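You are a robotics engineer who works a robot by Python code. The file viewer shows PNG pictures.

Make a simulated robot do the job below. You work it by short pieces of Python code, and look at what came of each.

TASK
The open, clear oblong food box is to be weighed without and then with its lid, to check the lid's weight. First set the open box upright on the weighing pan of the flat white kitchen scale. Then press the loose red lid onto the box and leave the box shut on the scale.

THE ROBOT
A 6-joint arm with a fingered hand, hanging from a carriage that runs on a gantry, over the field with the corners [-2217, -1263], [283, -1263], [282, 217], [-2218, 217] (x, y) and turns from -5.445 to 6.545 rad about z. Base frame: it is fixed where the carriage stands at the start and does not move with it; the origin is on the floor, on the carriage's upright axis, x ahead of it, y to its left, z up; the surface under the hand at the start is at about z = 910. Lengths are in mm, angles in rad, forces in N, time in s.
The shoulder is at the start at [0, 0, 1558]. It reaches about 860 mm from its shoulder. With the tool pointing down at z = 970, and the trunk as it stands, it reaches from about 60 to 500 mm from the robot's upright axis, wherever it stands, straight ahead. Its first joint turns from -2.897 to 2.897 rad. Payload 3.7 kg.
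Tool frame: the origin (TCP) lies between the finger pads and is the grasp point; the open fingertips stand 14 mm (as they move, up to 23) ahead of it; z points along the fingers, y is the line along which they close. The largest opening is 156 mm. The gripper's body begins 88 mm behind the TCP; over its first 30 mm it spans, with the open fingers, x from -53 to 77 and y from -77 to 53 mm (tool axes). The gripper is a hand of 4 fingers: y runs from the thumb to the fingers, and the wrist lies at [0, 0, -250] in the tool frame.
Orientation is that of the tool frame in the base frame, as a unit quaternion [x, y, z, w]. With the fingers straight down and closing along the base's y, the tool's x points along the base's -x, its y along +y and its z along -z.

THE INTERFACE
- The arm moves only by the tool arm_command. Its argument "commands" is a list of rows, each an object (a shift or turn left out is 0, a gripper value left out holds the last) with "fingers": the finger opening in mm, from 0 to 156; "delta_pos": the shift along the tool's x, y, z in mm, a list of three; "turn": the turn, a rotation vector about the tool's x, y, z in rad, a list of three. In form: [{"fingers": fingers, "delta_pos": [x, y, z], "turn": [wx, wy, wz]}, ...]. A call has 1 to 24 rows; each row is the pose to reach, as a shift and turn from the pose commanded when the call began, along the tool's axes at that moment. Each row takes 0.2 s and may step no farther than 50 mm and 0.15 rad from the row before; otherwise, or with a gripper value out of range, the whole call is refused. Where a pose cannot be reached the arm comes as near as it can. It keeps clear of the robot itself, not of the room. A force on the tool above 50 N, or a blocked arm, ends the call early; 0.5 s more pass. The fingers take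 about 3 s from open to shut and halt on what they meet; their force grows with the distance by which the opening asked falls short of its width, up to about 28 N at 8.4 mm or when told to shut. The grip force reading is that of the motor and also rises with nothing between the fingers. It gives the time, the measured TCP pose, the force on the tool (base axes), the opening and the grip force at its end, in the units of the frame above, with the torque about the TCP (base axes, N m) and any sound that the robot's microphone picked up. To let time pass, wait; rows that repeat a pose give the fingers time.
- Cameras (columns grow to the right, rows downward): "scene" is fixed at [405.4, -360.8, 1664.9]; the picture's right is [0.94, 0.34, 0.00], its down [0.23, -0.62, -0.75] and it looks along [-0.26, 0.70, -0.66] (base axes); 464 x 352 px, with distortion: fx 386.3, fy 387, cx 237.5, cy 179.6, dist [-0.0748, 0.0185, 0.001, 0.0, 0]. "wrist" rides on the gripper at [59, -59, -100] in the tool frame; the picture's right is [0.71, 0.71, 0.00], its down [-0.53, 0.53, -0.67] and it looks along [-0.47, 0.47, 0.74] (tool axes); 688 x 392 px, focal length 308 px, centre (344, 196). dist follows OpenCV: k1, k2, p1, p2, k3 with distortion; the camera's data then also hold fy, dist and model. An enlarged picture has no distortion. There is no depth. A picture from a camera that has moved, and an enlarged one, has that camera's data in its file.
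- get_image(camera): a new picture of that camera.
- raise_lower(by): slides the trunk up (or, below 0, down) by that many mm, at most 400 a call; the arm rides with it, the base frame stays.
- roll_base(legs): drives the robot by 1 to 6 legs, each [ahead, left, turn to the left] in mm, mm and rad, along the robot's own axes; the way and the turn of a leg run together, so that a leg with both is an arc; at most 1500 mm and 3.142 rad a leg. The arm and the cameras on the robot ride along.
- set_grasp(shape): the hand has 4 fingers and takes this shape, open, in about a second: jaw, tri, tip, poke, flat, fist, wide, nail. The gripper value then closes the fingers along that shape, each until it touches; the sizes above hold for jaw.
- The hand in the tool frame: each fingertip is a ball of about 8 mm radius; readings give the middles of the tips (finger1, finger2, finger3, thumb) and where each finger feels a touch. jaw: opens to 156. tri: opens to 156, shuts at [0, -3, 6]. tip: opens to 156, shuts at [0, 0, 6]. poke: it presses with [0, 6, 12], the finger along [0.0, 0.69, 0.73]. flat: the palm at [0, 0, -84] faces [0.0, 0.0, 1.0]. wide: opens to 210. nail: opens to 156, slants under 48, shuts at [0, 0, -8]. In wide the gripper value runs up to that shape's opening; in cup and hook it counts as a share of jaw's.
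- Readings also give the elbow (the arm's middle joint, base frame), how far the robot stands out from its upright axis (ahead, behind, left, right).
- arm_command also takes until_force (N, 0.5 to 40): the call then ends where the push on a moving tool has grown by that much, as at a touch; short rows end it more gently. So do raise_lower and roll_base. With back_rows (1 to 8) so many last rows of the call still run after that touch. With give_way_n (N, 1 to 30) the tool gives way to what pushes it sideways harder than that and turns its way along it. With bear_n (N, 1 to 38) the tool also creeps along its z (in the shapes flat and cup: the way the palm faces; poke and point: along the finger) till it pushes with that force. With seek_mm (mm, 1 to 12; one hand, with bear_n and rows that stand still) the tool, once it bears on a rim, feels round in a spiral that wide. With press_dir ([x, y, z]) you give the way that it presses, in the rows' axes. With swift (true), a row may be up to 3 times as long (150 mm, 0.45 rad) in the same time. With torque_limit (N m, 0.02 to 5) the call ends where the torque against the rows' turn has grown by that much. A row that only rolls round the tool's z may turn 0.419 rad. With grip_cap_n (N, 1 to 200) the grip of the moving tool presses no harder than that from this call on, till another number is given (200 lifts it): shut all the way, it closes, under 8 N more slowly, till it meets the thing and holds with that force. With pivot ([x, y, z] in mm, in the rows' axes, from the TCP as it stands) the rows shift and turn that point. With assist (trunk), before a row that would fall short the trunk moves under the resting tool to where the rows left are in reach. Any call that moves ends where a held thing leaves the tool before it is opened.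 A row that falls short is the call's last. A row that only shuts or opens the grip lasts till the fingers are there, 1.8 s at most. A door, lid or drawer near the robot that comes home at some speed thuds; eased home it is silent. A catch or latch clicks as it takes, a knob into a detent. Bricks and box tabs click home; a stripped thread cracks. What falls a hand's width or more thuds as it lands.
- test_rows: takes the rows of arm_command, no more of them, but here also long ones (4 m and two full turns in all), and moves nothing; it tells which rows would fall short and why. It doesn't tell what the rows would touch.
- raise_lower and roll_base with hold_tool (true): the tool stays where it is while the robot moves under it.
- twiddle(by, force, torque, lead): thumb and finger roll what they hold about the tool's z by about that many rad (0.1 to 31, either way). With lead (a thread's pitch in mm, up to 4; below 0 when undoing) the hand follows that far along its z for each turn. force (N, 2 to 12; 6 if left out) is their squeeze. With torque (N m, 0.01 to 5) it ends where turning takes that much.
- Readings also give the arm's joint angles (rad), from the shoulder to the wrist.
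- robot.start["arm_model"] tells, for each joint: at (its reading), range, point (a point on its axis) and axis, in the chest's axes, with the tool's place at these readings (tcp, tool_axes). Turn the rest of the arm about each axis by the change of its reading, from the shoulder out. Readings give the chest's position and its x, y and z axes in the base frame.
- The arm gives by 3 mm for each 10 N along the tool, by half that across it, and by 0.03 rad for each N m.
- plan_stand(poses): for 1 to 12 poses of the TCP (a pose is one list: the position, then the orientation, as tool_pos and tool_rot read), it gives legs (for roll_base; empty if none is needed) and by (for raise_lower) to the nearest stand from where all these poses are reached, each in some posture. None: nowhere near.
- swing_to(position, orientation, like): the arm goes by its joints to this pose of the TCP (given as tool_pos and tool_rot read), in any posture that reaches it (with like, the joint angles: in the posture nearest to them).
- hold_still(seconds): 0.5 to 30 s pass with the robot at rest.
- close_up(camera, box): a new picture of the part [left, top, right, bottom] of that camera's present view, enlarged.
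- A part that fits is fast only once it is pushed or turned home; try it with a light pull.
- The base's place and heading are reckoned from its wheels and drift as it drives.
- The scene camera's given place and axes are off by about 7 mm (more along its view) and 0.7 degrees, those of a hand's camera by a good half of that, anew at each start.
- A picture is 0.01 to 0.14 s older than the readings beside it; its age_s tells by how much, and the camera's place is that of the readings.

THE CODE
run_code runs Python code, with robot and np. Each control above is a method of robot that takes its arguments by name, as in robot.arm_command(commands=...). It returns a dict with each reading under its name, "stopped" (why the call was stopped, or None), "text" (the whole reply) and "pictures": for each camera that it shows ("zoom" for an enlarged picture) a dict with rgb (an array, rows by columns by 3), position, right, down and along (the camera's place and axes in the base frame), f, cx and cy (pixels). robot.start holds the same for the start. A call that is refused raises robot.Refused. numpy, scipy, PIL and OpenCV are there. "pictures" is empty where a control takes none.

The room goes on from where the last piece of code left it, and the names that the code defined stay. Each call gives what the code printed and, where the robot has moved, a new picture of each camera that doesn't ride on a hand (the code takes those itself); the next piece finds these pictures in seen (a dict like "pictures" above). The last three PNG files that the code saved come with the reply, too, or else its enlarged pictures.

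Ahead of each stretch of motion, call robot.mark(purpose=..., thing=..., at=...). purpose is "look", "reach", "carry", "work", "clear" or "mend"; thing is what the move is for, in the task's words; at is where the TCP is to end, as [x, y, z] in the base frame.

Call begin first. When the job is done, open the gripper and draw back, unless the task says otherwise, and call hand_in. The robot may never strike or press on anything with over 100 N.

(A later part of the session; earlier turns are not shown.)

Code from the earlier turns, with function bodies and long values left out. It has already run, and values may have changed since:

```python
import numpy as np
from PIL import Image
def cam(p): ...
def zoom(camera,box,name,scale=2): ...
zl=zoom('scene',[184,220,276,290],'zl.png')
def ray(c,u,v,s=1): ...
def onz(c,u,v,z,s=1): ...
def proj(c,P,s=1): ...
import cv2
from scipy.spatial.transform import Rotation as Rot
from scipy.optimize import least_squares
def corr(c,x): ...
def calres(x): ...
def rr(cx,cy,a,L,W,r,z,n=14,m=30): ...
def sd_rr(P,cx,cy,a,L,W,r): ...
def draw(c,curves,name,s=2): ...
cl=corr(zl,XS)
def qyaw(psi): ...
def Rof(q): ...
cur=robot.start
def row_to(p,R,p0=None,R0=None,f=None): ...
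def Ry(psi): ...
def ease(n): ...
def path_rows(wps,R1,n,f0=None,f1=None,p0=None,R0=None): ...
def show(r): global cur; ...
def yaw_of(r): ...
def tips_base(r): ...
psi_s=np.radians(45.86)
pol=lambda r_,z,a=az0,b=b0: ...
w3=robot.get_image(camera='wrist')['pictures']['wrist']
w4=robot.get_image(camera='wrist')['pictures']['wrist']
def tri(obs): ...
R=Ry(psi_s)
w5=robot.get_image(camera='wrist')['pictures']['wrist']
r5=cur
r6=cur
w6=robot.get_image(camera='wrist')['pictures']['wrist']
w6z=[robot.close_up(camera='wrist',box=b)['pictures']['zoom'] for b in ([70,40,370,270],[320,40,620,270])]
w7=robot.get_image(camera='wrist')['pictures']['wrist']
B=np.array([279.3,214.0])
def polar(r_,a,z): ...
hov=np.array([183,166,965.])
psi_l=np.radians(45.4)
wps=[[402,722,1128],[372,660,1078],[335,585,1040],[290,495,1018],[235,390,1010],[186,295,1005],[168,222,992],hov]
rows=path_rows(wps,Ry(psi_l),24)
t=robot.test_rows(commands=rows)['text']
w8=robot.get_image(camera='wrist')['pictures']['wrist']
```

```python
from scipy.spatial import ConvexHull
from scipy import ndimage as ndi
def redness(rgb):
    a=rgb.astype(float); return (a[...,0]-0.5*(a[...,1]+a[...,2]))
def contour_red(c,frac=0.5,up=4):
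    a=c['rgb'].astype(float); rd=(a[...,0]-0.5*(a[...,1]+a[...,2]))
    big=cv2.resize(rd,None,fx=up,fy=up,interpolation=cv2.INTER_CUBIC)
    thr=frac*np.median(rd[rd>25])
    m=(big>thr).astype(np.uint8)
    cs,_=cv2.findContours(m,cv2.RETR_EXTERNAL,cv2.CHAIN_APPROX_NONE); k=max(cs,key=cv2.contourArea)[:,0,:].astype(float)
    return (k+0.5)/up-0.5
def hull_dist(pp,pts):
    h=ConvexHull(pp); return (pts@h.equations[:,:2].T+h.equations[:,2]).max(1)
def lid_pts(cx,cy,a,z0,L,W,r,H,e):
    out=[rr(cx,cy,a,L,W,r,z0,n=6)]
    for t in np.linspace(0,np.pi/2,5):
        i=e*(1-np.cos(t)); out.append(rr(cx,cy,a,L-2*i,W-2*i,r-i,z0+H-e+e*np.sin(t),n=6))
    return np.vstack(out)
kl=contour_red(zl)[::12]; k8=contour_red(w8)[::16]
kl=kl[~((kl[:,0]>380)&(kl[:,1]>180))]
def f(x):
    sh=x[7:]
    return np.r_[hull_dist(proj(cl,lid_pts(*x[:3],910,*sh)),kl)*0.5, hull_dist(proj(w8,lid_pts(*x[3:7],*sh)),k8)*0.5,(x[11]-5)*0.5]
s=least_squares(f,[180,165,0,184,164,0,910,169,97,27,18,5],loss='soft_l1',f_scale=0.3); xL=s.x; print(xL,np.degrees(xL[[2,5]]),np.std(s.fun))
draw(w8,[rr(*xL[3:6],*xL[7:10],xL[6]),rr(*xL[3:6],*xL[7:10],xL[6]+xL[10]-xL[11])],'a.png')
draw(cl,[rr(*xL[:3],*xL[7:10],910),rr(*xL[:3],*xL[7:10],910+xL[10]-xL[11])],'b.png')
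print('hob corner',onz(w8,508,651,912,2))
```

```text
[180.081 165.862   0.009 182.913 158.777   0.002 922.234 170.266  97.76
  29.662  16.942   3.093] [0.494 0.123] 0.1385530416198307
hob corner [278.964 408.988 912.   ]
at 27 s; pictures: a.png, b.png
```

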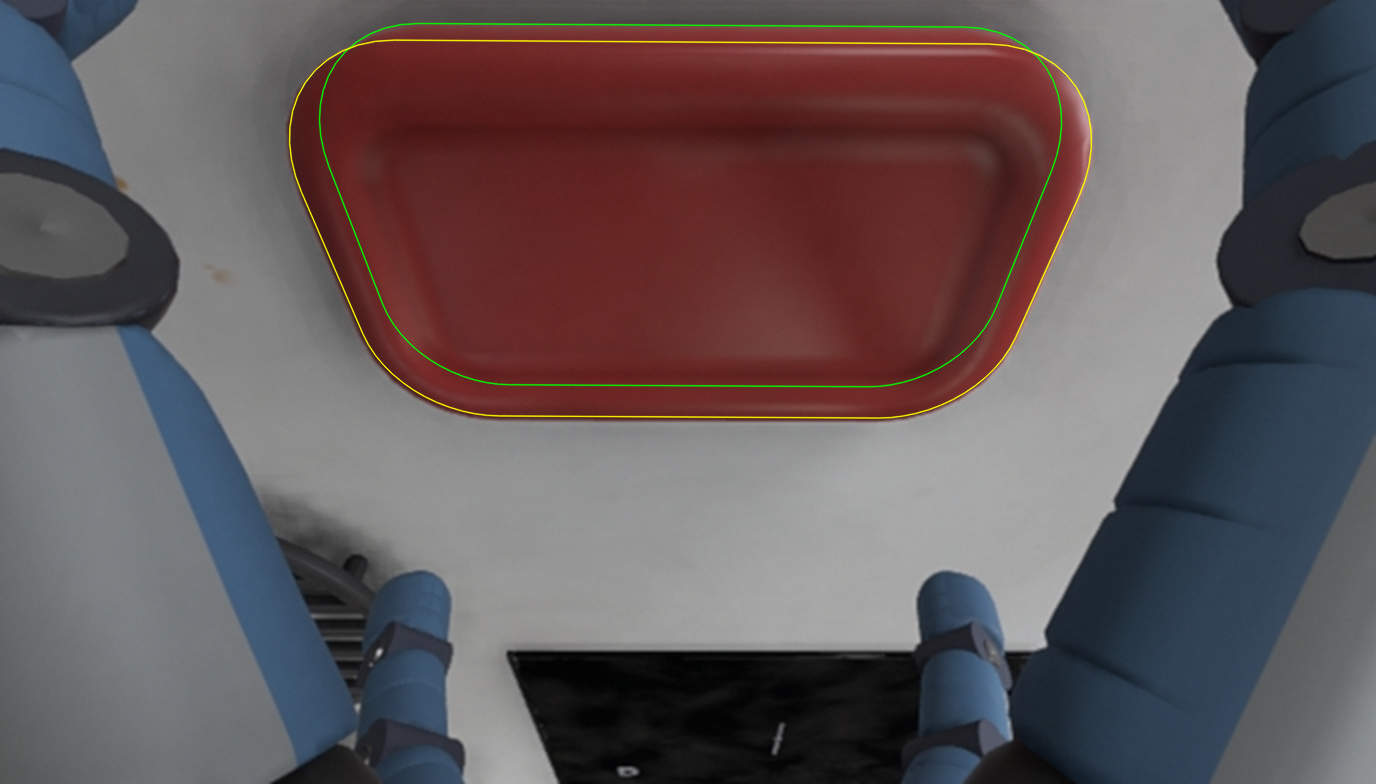

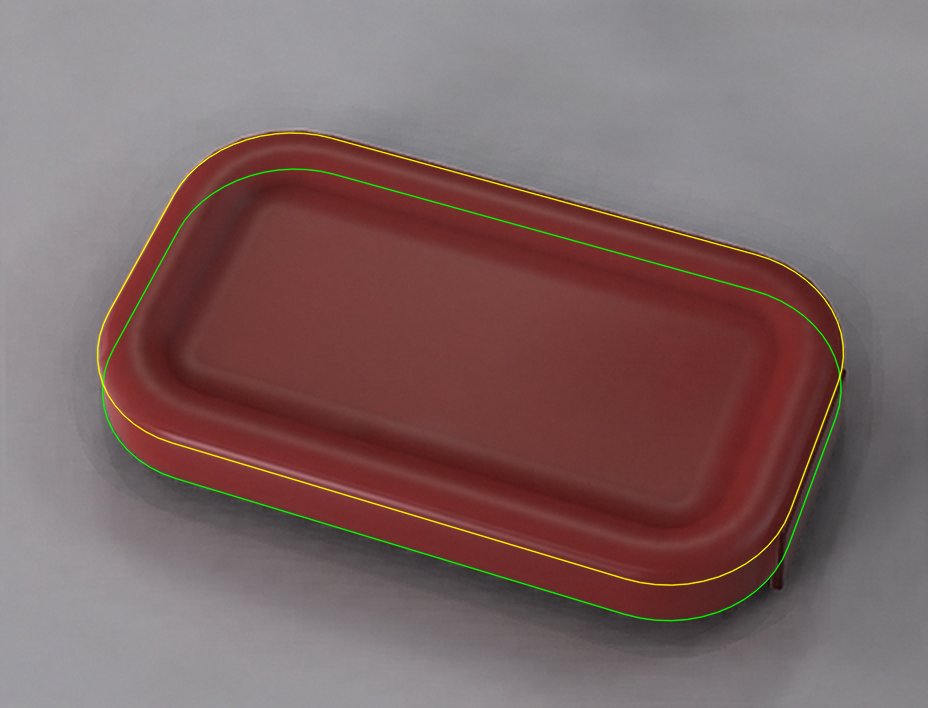

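```python
def zoom2(camera,box,name,scale=2,gamma=0.7):
    z=robot.close_up(camera=camera,box=box)['pictures']['zoom']
    a=(255*(z['rgb']/255.)**gamma).astype(np.uint8)
    im=Image.fromarray(a); im.resize((im.width*scale,im.height*scale),Image.LANCZOS).save(name); return z
za=zoom2('scene',[246,248,286,284],'a.png')
zb_=zoom2('scene',[186,244,226,276],'b.png')
a=(255*(zl['rgb'][150:330,300:450]/255.)**0.7).astype(np.uint8)
Image.fromarray(a).resize((900,1080),Image.BICUBIC).save('c.png')
```

```text
at 27 s; pictures: a.png, b.png, c.png
```

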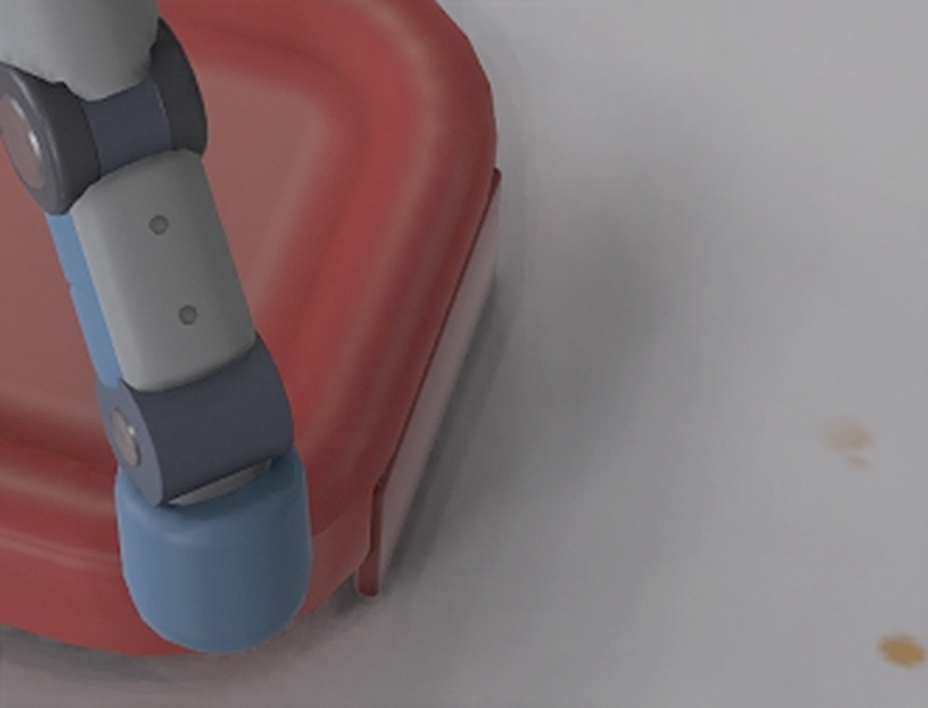

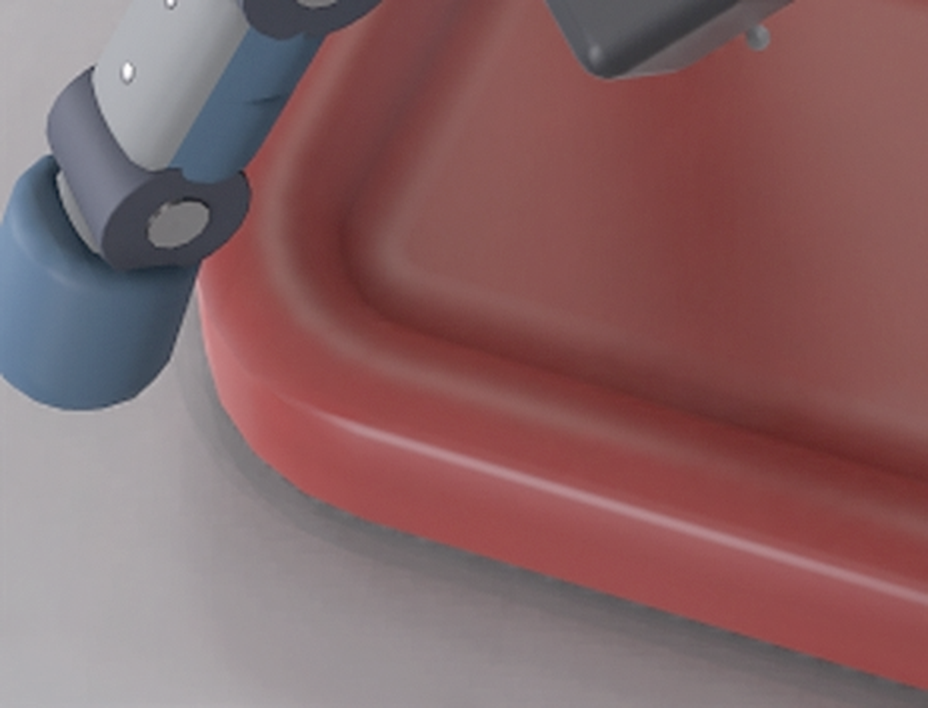

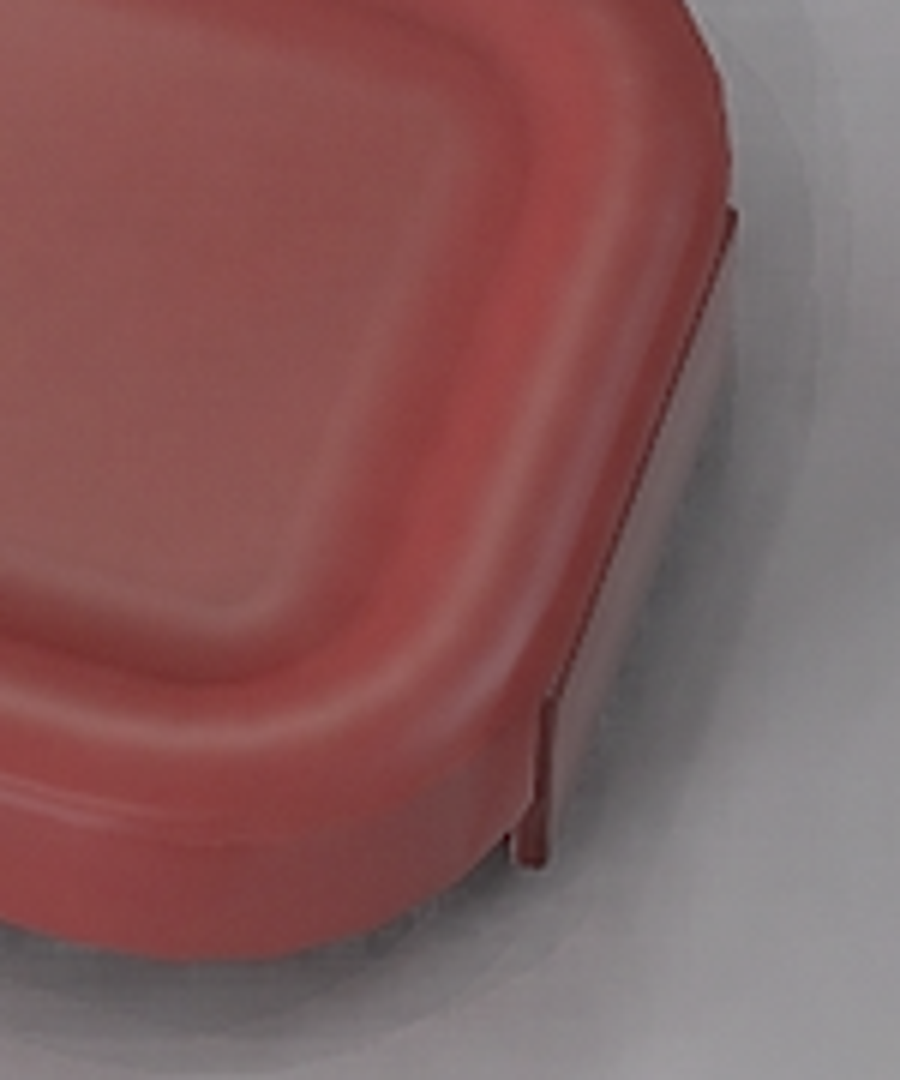

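```python
tgt=np.array([183.0,159.4,935.5])
robot.mark(purpose='reach',thing='red lid',at=list(tgt))
rows=path_rows([[183.3,160.2,950],tgt],Ry(np.radians(45.2)),4,195,174)
last=dict(rows[-1]); last['fingers']=115
rows.append(last)
show(robot.arm_command(commands=rows,grip_cap_n=14)); r9=cur
print(yaw_of(cur))
w9=robot.get_image(camera='wrist')['pictures']['wrist']
Image.fromarray(w9['rgb']).resize((1376,784),Image.LANCZOS).save('w9.png')
zt9=zoom('scene',[184,215,280,290],'zt9.png')
def latlon(P):
    P=np.array(P); return np.c_[(P[:,0]-P[:,1])/2**.5,(P[:,0]+P[:,1])/2**.5,P[:,2]]
print(latlon(cur['touch']),latlon(cur['fingertips']))
```

```text
time: 30.1
tool_pos: [184.1, 157.8, 934.7]
tool_rot: [-0.388, 0.922, 0.0, 0.001]
wrist_force: [-0.2, 0.4, 0.7]
wrist_torque: [-0.04, -0.06, 0.05]
opening: 136.4
grasp_force: 14.2
shape: wide
fingertips: [[72.5, -1.6, 6.1], [-2.8, 75.0, 7.6], [-69.7, 1.1, 7.5], [-0.1, -79.2, 7.0]]
touch: [[69.2, 0.9, 5.7], [1.2, 71.8, 4.7], [-67.5, -2.0, 6.6], [-0.7, -72.6, 1.3]]
joint angles: [-2.656, -0.56, 0.0, 2.051, -0.003, -1.494, 1.307]
elbow: [407.8, 287.7, 1242.6]
joints allow a turn about the tool's z of: [1.571, -4.189]
trunk travel left (down, up): [-614.0, 65.0]
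robot x, y, heading: [278.8, 214.4, 1.014]
stands out: [291.0, 194.0, 138.0, 136.0]
chest position: [278.9, 213.4, 1548.2]
chest axes: [[0.5272, 0.8497, 0.0], [-0.8497, 0.5272, 0.0], [0.0, 0.0, 1.0]]
[ 0.    -0.118 45.645]
zt9.png {'position': array([ 405.4, -360.8, 1664.9]), 'right': array([0.939, 0.344, 0.   ]), 'down': array([ 0.228, -0.622, -0.75 ]), 'along': array([-0.258,  0.704, -0.662]), 'f': 1813.4, 'cx': 258.1, 'cy': -166.1, 'age_s': 0.034} (354, 464, 3)
[[ 48.295  49.568   5.7  ]
 [-49.922  51.619   4.7  ]
 [-46.315 -49.144   6.6  ]
 [ 50.841 -51.831   1.3  ]] [[ 52.397  50.134   6.1  ]
 [-55.013  51.053   7.6  ]
 [-50.063 -48.508   7.5  ]
 [ 55.932 -56.074   7.   ]]
at 30 s; pictures: scene, w9.png, zt9.png
```

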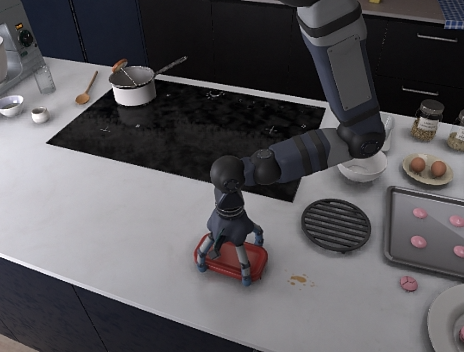

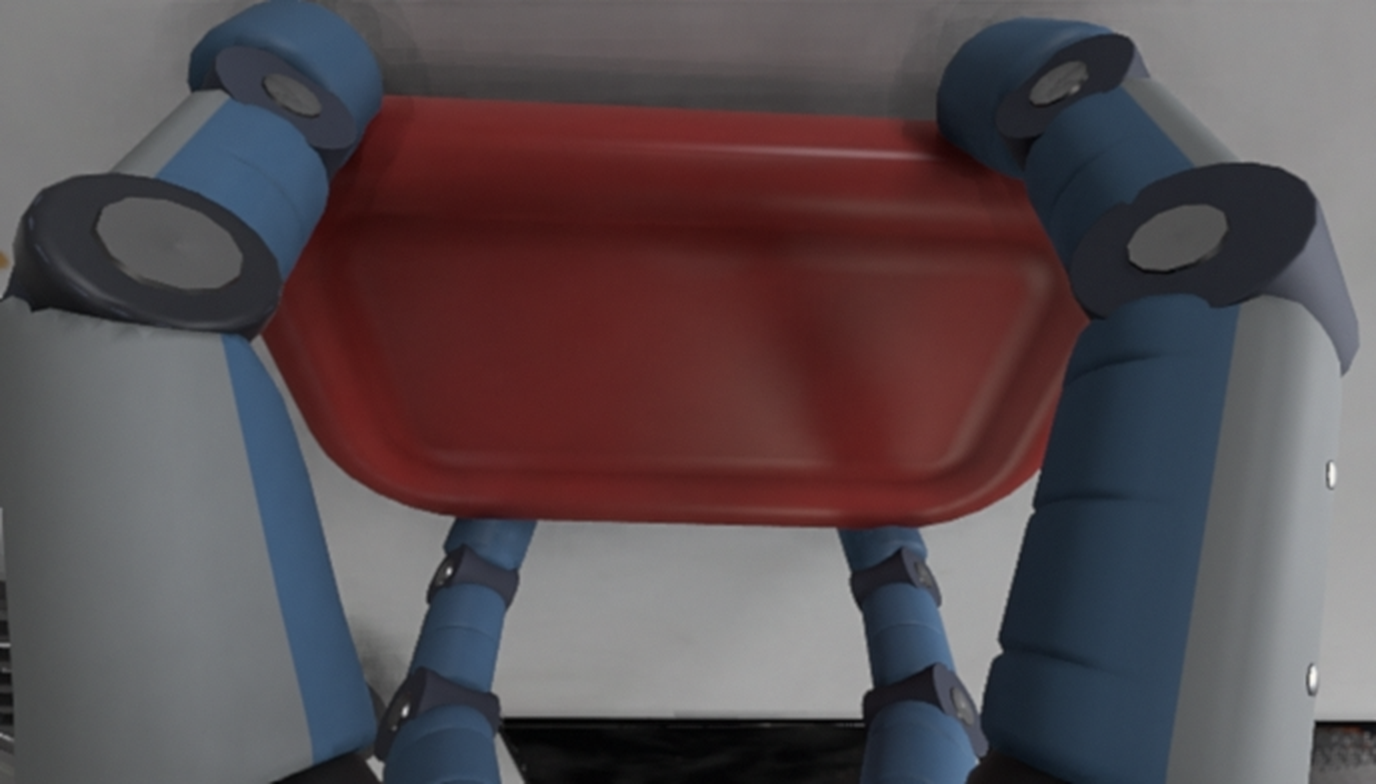

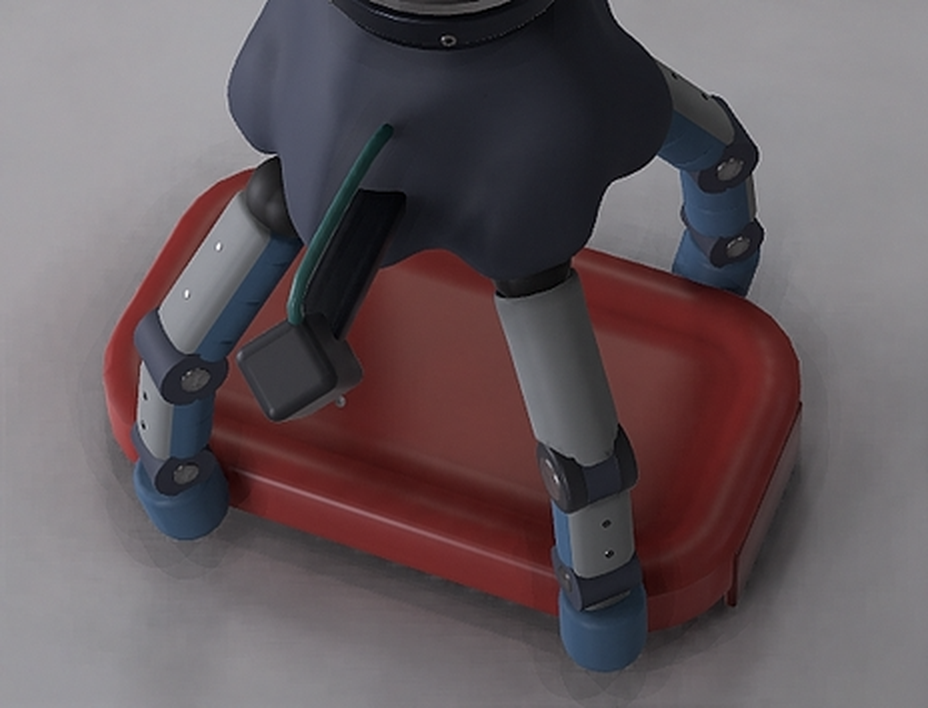

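```python
def enh(z,name,lo=70,hi=170,s=2):
    a=np.clip((z['rgb'].astype(float)-lo)/(hi-lo),0,1)*255
    im=Image.fromarray(a.astype(np.uint8)); im.resize((im.width*s,im.height*s),Image.BICUBIC).save(name)
enh(w6z[0],'a.png'); enh(w6z[1],'b.png')
print(cam(w6z[0]),cam(w6z[1]))
def lid_edge(c,step=12,up=4):
    k=contour_red(c,up=up)
    a=c['rgb'].astype(float)
    # keep only points whose outside is bright neutral background
    t=np.roll(k,-12,0)-np.roll(k,12,0); n=np.c_[-t[:,1],t[:,0]]; n/=np.linalg.norm(n,axis=1)[:,None]+1e-9
    cen=k.mean(0); 
    if np.mean(((k-cen)*n).sum(1))<0: n=-n
    o=k+4*n; col=np.stack([ndi.map_coordinates(a[...,i],[o[:,1],o[:,0]],order=1,mode='nearest') for i in range(3)],1)
    ok=(col[:,2]-col[:,0]<6)
    return k[ok][::step]
k9=lid_edge(w9)
k9=k9[(k9[:,0]>140)&(k9[:,0]<515)&~((k9[:,1]<170)&((k9[:,0]<198)|(k9[:,0]>462)))]
shape=xL[7:]
def fitlid(c,k,x0,tilt=False):
    def pts(x):
        P=lid_pts(0,0,0,0,*shape); R=Rot.from_euler('xyz',[x[4],x[5],x[2]]); return R.apply(P)+[x[0],x[1],x[3]]
    f=lambda x: np.r_[hull_dist(proj(c,pts(x)),k),x[4:6]/(0.03 if tilt else 1e-4)]
    s=least_squares(f,x0,loss='soft_l1',f_scale=0.5,x_scale=[1,1,.01,1,.01,.01]); return s.x,np.std(s.fun)
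for tl in [False,True]:
    x9,e=fitlid(w9,k9,[184,158,0,922,0,0],tl); print(x9,np.degrees(x9[[2,4,5]]),e)
im=np.array(Image.fromarray(w9['rgb']).resize((1376,784)))
for p in k9: cv2.circle(im,tuple((p*2+0.5).astype(int)),2,(0,255,0),-1)
Image.fromarray(im).save('c.png')
```

```text
{'position': array([ 431.8,  703.1, 1090.2]), 'right': array([-1.   , -0.013, -0.001]), 'down': array([-0.01 ,  0.743,  0.669]), 'along': array([-0.008,  0.669, -0.743]), 'f': 524.9, 'cx': 555.3, 'cy': 265.9, 'age_s': 0.025} {'position': array([ 431.8,  703.1, 1090.2]), 'right': array([-1.   , -0.013, -0.001]), 'down': array([-0.01 ,  0.743,  0.669]), 'along': array([-0.008,  0.669, -0.743]), 'f': 524.9, 'cx': 129.3, 'cy': 265.9, 'age_s': 0.025}
[181.967 159.393  -0.03  923.47    0.     -0.   ] [-1.742  0.    -0.   ] 0.41283142912848525
[182.645 160.034  -0.03  922.349   0.022   0.002] [-1.703  1.261  0.133] 0.306060575607279
at 30 s; pictures: a.png, b.png, c.png
```

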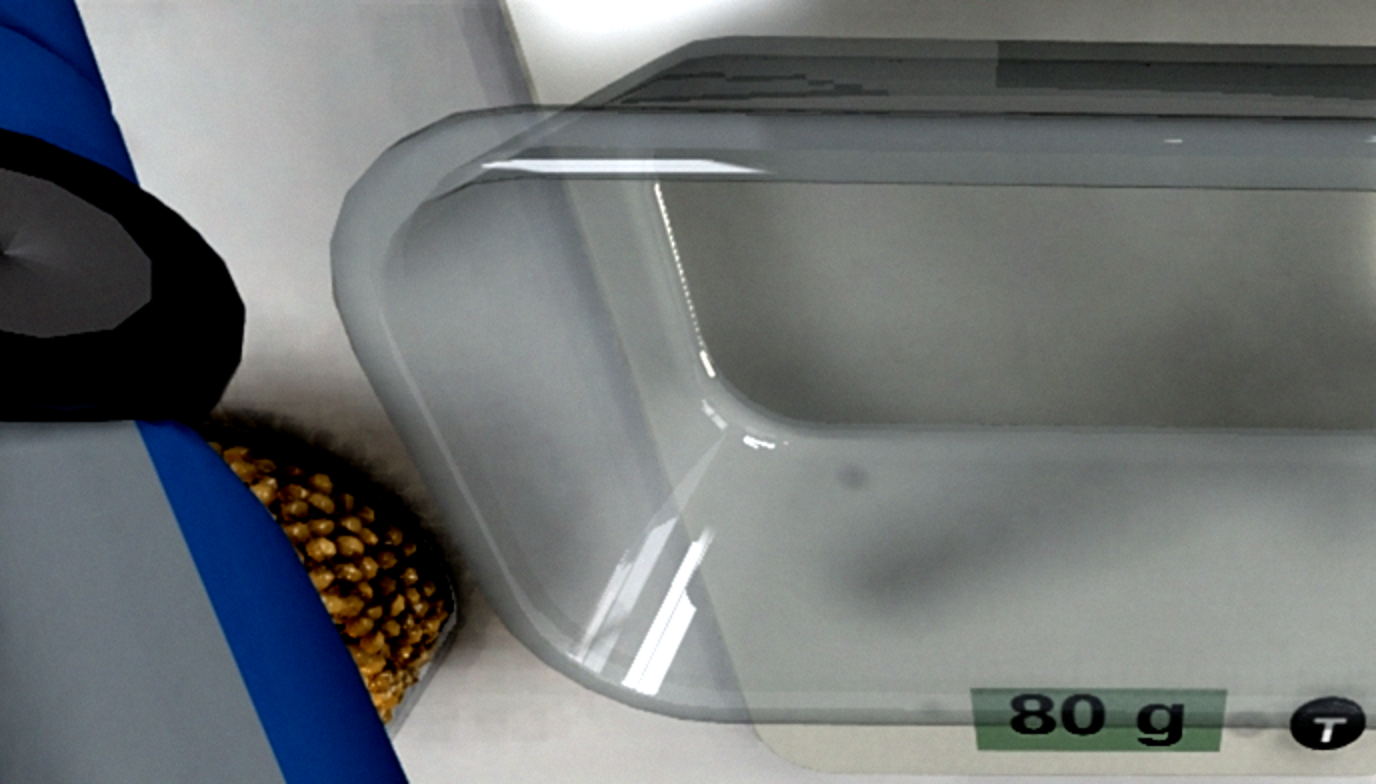

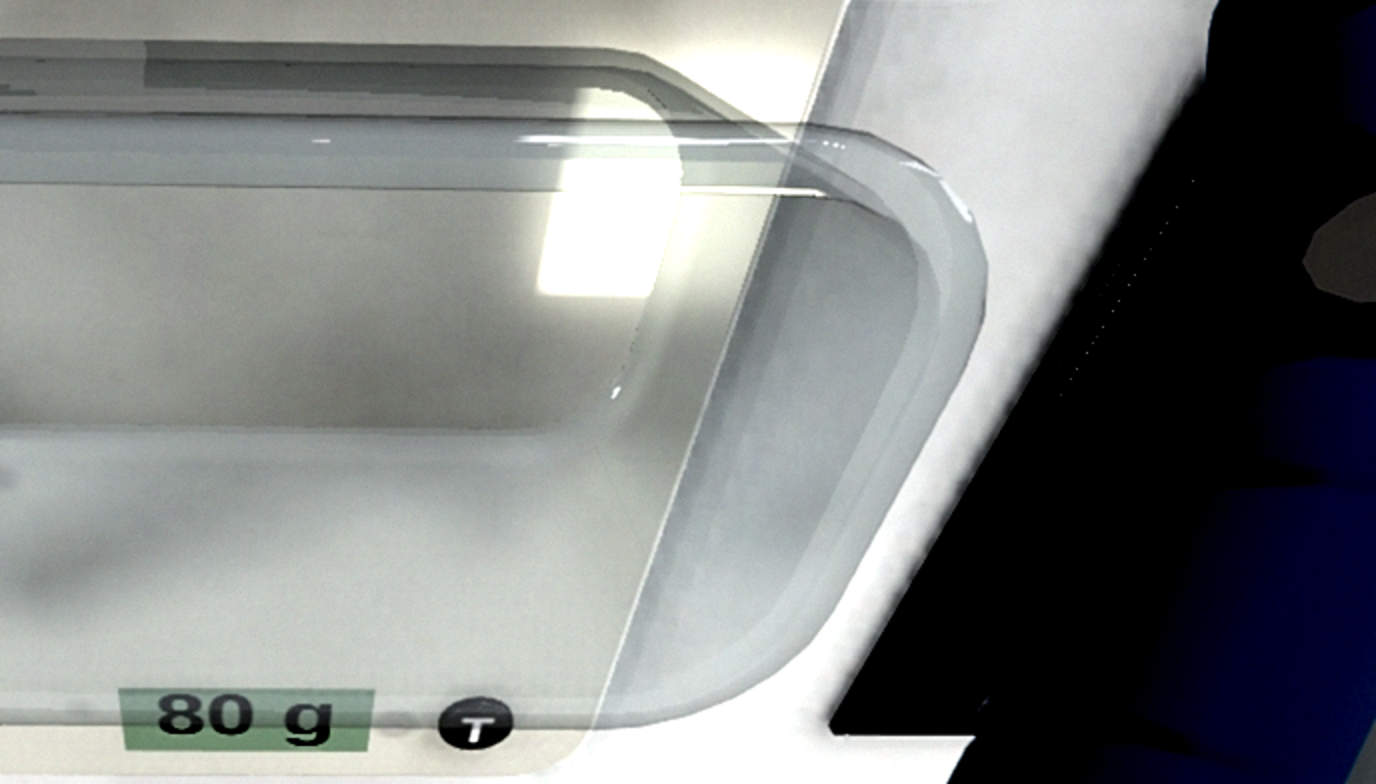

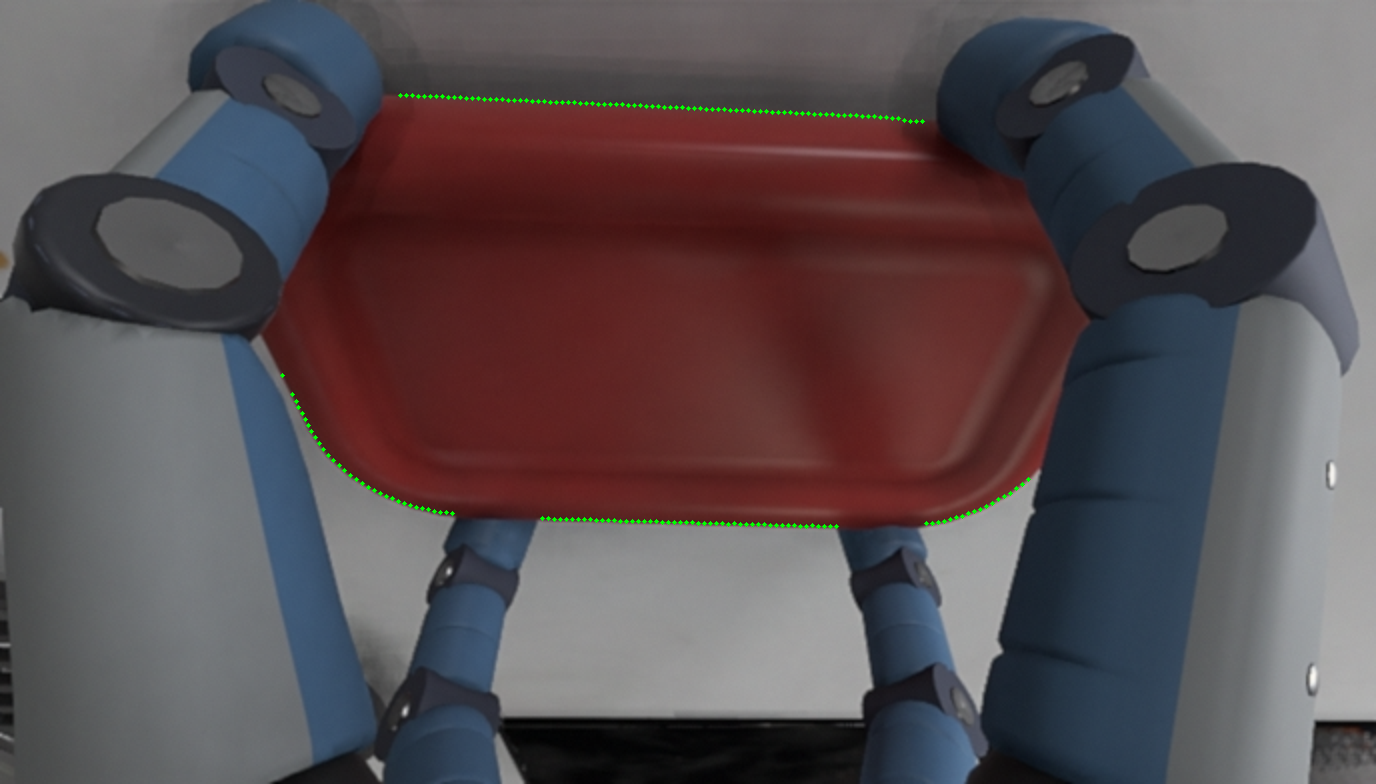

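```python
p0_=np.array([(500,105),(700,108),(1000,113),(1300,118),(455,114),(390,148),(348,190),(331,245),(336,310),(370,383),(420,478),(470,570),(540,655),(600,692),(680,718),(760,722),(900,724),(1260,727)],float)
p1_=np.array([(300,116),(600,120),(800,123),(868,132),(935,172),(975,215),(989,265),(984,320),(950,400),(890,510),(840,600),(810,645),(745,692),(660,724),(560,729)],float)
h2=lambda p:(p+0.5)/2-0.5
def refine(c,pts,model,rng=3):
    g=ndi.gaussian_filter(c['rgb'].astype(float).mean(2),0.7)
    h=ConvexHull(model); out=[]
    for p in pts:
        i=np.argmax(h.equations[:,:2]@p+h.equations[:,2]); n=h.equations[i,:2]; t=np.array([-n[1],n[0]])
        s=np.arange(-rng,rng+.01,0.25)
        pr=np.mean([ndi.map_coordinates(g,[p[1]+s*n[1]+k*t[1],p[0]+s*n[0]+k*t[0]],order=1) for k in range(-3,4)],0)
        gr=np.gradient(pr); out.append(p+n*s[np.argmax(gr)])
    return np.array(out)
pa,pb=h2(p0_),h2(p1_)
for Hr,e in [(4,1.5),(7,2),(9,3)]:
  for it in range(2):
    A,Bq=(pa,pb) if it==0 else (A2,B2)
    def f(x):
        P=lid_pts(x[0],x[1],x[2],x[3]-Hr,x[4],x[5],x[6],Hr,e)
        return np.r_[hull_dist(proj(w6z[0],P),A),hull_dist(proj(w6z[1],P),Bq),(x[4]-164.6)*10]
    s=least_squares(f,[432,785,0,992,164,90,26],loss='soft_l1'); x=s.x
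    P=lid_pts(x[0],x[1],x[2],x[3]-Hr,x[4],x[5],x[6],Hr,e)
    A2=refine(w6z[0],pa,proj(w6z[0],P)); B2=refine(w6z[1],pb,proj(w6z[1],P))
  print(Hr,e,x,np.degrees(x[2]),np.std(s.fun))
  if Hr==7: xB=x.copy()
print('box touch',latlon(r5['touch']),'lid touch',latlon(r9['touch']))
print('box rel TCP',xB[:2]-r6['tool_pos'][:2],'lid rel TCP',x9[:2]-r9['tool_pos'][:2])
```

```text
4 1.5 [433.54  787.493  -0.002 990.653 164.6    92.567  26.392] -0.10334575542684325 0.7438235810441391
7 2 [433.549 787.866  -0.002 990.911 164.6    91.343  24.851] -0.1316622587575644 0.7362255853945369
9 3 [433.552 787.988  -0.002 991.538 164.601  90.584  23.979] -0.1428639181032035 0.8822751085086742
box touch [[ 45.043  48.013   7.2  ]
 [-45.679  48.649   7.1  ]
 [-43.416 -49.356   6.8  ]
 [ 47.093 -53.033   3.   ]] lid touch [[ 48.295  49.568   5.7  ]
 [-49.922  51.619   4.7  ]
 [-46.315 -49.144   6.6  ]
 [ 50.841 -51.831   1.3  ]]
box rel TCP [1.649 2.666] lid rel TCP [-1.455  2.234]
at 30 s; pictures: none, as the robot has not moved
```

```python
aim=np.array([435.3,785.5])
wps=[[183.5,160,962],[170,215,998],[186,295,1014],[235,390,1018],[290,495,1022],[335,585,1042],[372,660,1080],[405,724,1135],[aim[0],aim[1],1222]]
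rows=path_rows(wps,Ry(np.radians(47.2)),24)
print(max(np.linalg.norm(np.diff([[0,0,0]]+[r['delta_pos'] for r in rows],axis=0),axis=1)))
t=robot.test_rows(commands=rows)['text']; print(t)
assert 'every row' in t
robot.mark(purpose='carry',thing='red lid',at=[435.3,785.5,992])
show(robot.arm_command(commands=rows)); r10=cur
assert not cur['stopped'] and len(cur['touch'])==4
print(yaw_of(cur))
show(robot.raise_lower(by=float(1028-cur['tool_pos'][2]))); r11=cur
print(yaw_of(cur))
w11=robot.get_image(camera='wrist')['pictures']['wrist']
Image.fromarray(w11['rgb']).resize((1376,784),Image.LANCZOS).save('w11.png')
zt11=zoom2('scene',[328,85,408,149],'zt11.png',gamma=0.8)
```

```text
45.709455545867634
every row is in reach
fingertips at the last pose, as now bent (base frame): [[390.0, 732.0, 1214.0], [385.0, 840.0, 1213.0], [484.0, 839.0, 1214.0], [496.0, 732.0, 1214.0]]
time: 35.4
tool_pos: [438.0, 784.1, 1221.3]
tool_rot: [-0.398, 0.917, 0.002, 0.0]
wrist_force: [0.2, 0.3, 0.1]
wrist_torque: [0.0, 0.02, 0.0]
opening: 134.8
grasp_force: 13.9
shape: wide
fingertips: [[72.5, -1.6, 6.1], [-2.0, 73.9, 7.9], [-67.4, -0.4, 8.3], [-0.2, -77.3, 8.2]]
touch: [[69.6, 1.4, 5.7], [0.8, 71.5, 3.6], [-63.5, -3.7, 7.1], [0.2, -72.3, 0.8]]
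joint angles: [-0.284, 1.164, 0.0, 0.637, 0.01, -1.799, -1.1]
elbow: [364.6, 529.4, 1446.5]
joints allow a turn about the tool's z of: [4.014, -1.92]
trunk travel left (down, up): [-614.0, 65.0]
robot x, y, heading: [278.8, 214.4, 1.014]
stands out: [653.0, 94.0, 253.0, 94.0]
chest position: [278.8, 213.4, 1546.6]
chest axes: [[0.5272, 0.8497, -0.0001], [-0.8497, 0.5272, 0.0], [0.0, 0.0001, 1.0]]
[ 0.236  0.    46.924]
time: 38.8
tool_pos: [437.6, 784.4, 1028.5]
tool_rot: [-0.398, 0.917, 0.002, 0.0]
wrist_force: [0.0, -0.6, 0.7]
wrist_torque: [-0.01, 0.0, -0.02]
opening: 134.0
grasp_force: 14.5
shape: wide
fingertips: [[72.5, -1.6, 6.1], [-2.9, 73.4, 8.4], [-67.6, -0.8, 7.9], [-0.2, -77.3, 8.2]]
touch: [[69.2, 2.1, 6.3], [-0.1, 72.8, 4.0], [-64.1, -3.8, 7.6], [0.3, -70.4, 2.1]]
joint angles: [-0.284, 1.161, 0.0, 0.635, 0.01, -1.794, -1.1]
elbow: [369.1, 530.3, 1252.3]
trunk travel left (down, up): [-421.0, 258.0]
robot x, y, heading: [278.8, 214.4, 1.014]
stands out: [653.0, 94.0, 253.0, 94.0]
chest position: [279.0, 214.2, 1356.1]
chest axes: [[0.5272, 0.8497, -0.0001], [-0.8497, 0.5272, 0.0], [0.0, 0.0001, 1.0]]
[ 0.236  0.    46.924]
at 39 s; pictures: scene, w11.png, zt11.png
```

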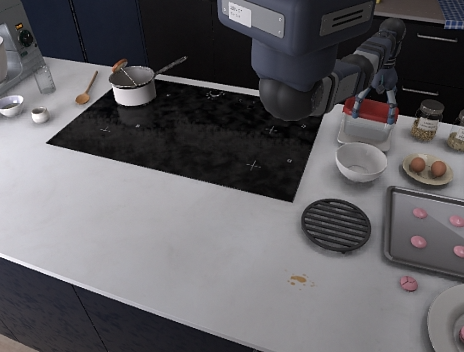

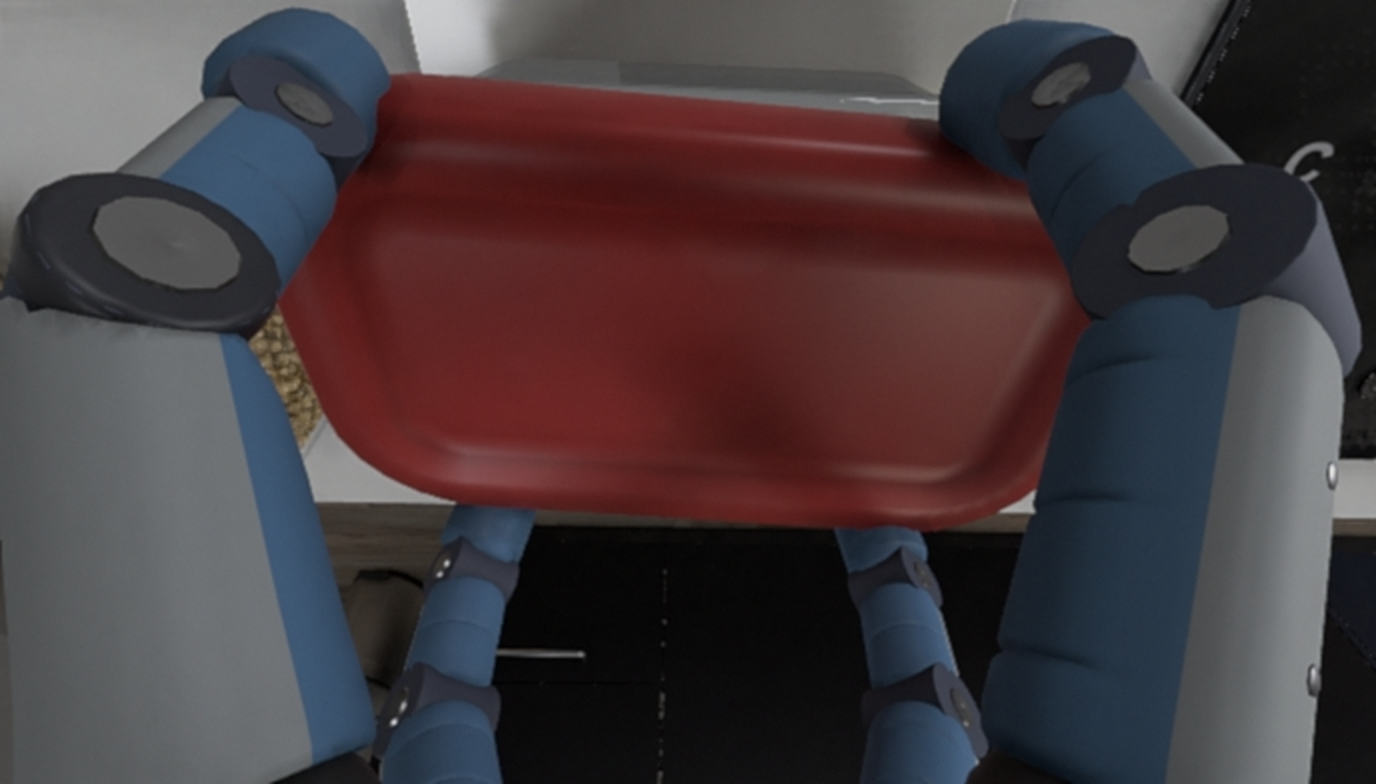

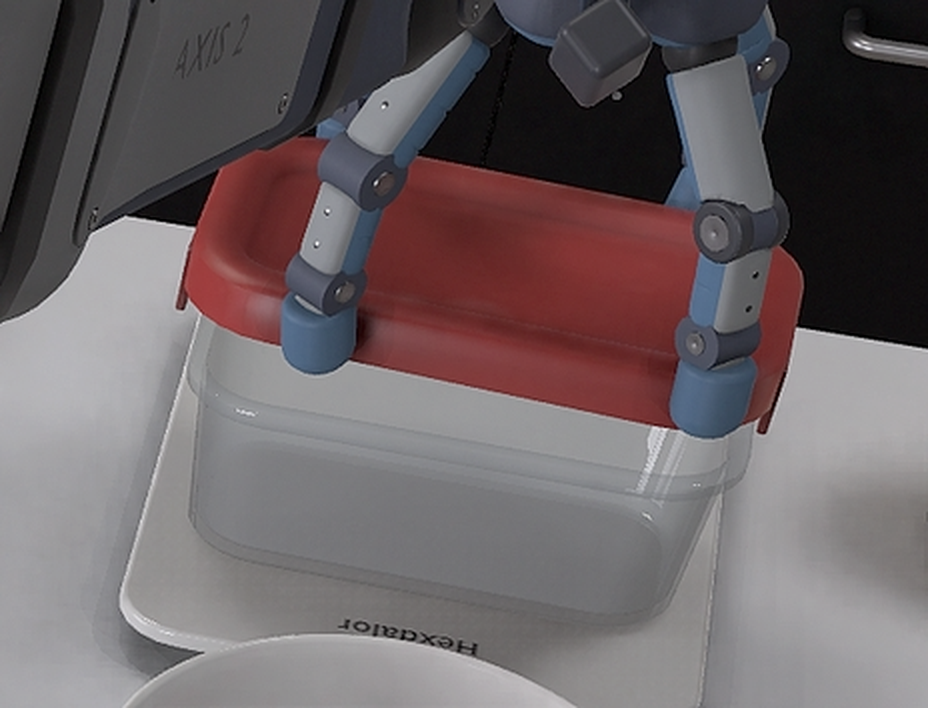

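```python
def keep_wrist(k): return k[(k[:,0]>135)&(k[:,0]<515)&~((k[:,1]<150)&((k[:,0]<202)|(k[:,0]>455)))]
kk=contour_red(w11)[::12]
k11=kk[((kk[:,1]<70)&(kk[:,0]>202)&(kk[:,0]<450))|((kk[:,1]>200)&(kk[:,0]<512))]
for tl in [False,True]:
    x11,e=fitlid(w11,k11,[434,787,0,1016,0,0],tl); print(x11,np.degrees(x11[[2,4,5]]),e)
def lidP(x,sh=None):
    P=lid_pts(0,0,0,0,*(shape if sh is None else sh)); return Rot.from_euler('xyz',[x[4],x[5],x[2]]).apply(P)+[x[0],x[1],x[3]]
def boxP(x): return lid_pts(x[0],x[1],x[2],x[3]-7,x[4],x[5],x[6],7,2)
im=np.array(Image.fromarray(w11['rgb']).resize((1376,784)))
for p in k11: cv2.circle(im,tuple((p*2+0.5).astype(int)),2,(0,255,0),-1)
Image.fromarray(im).save('c.png')
zL=zoom2('scene',[334,104,366,128],'a.png',gamma=0.8)
zR=zoom2('scene',[372,110,404,134],'b.png',gamma=0.8)
print(latlon(r11['touch']),latlon(r11['fingertips']))
```

```text
[ 431.731  784.808   -0.057 1015.088   -0.       0.   ] [-3.276 -0.     0.001] 3.115303472378427
[ 435.552  783.681   -0.045 1016.724   -0.026    0.027] [-2.601 -1.516  1.549] 2.2507454871569275
[[ 47.447  50.417   6.3  ]
 [-51.548  51.407   4.   ]
 [-42.639 -48.013   7.6  ]
 [ 49.992 -49.568   2.1  ]] [[ 52.397  50.134   6.1  ]
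 [-53.952  49.851   8.4  ]
 [-47.235 -48.366   7.9  ]
 [ 54.518 -54.801   8.2  ]]
at 39 s; pictures: c.png, a.png, b.png
```

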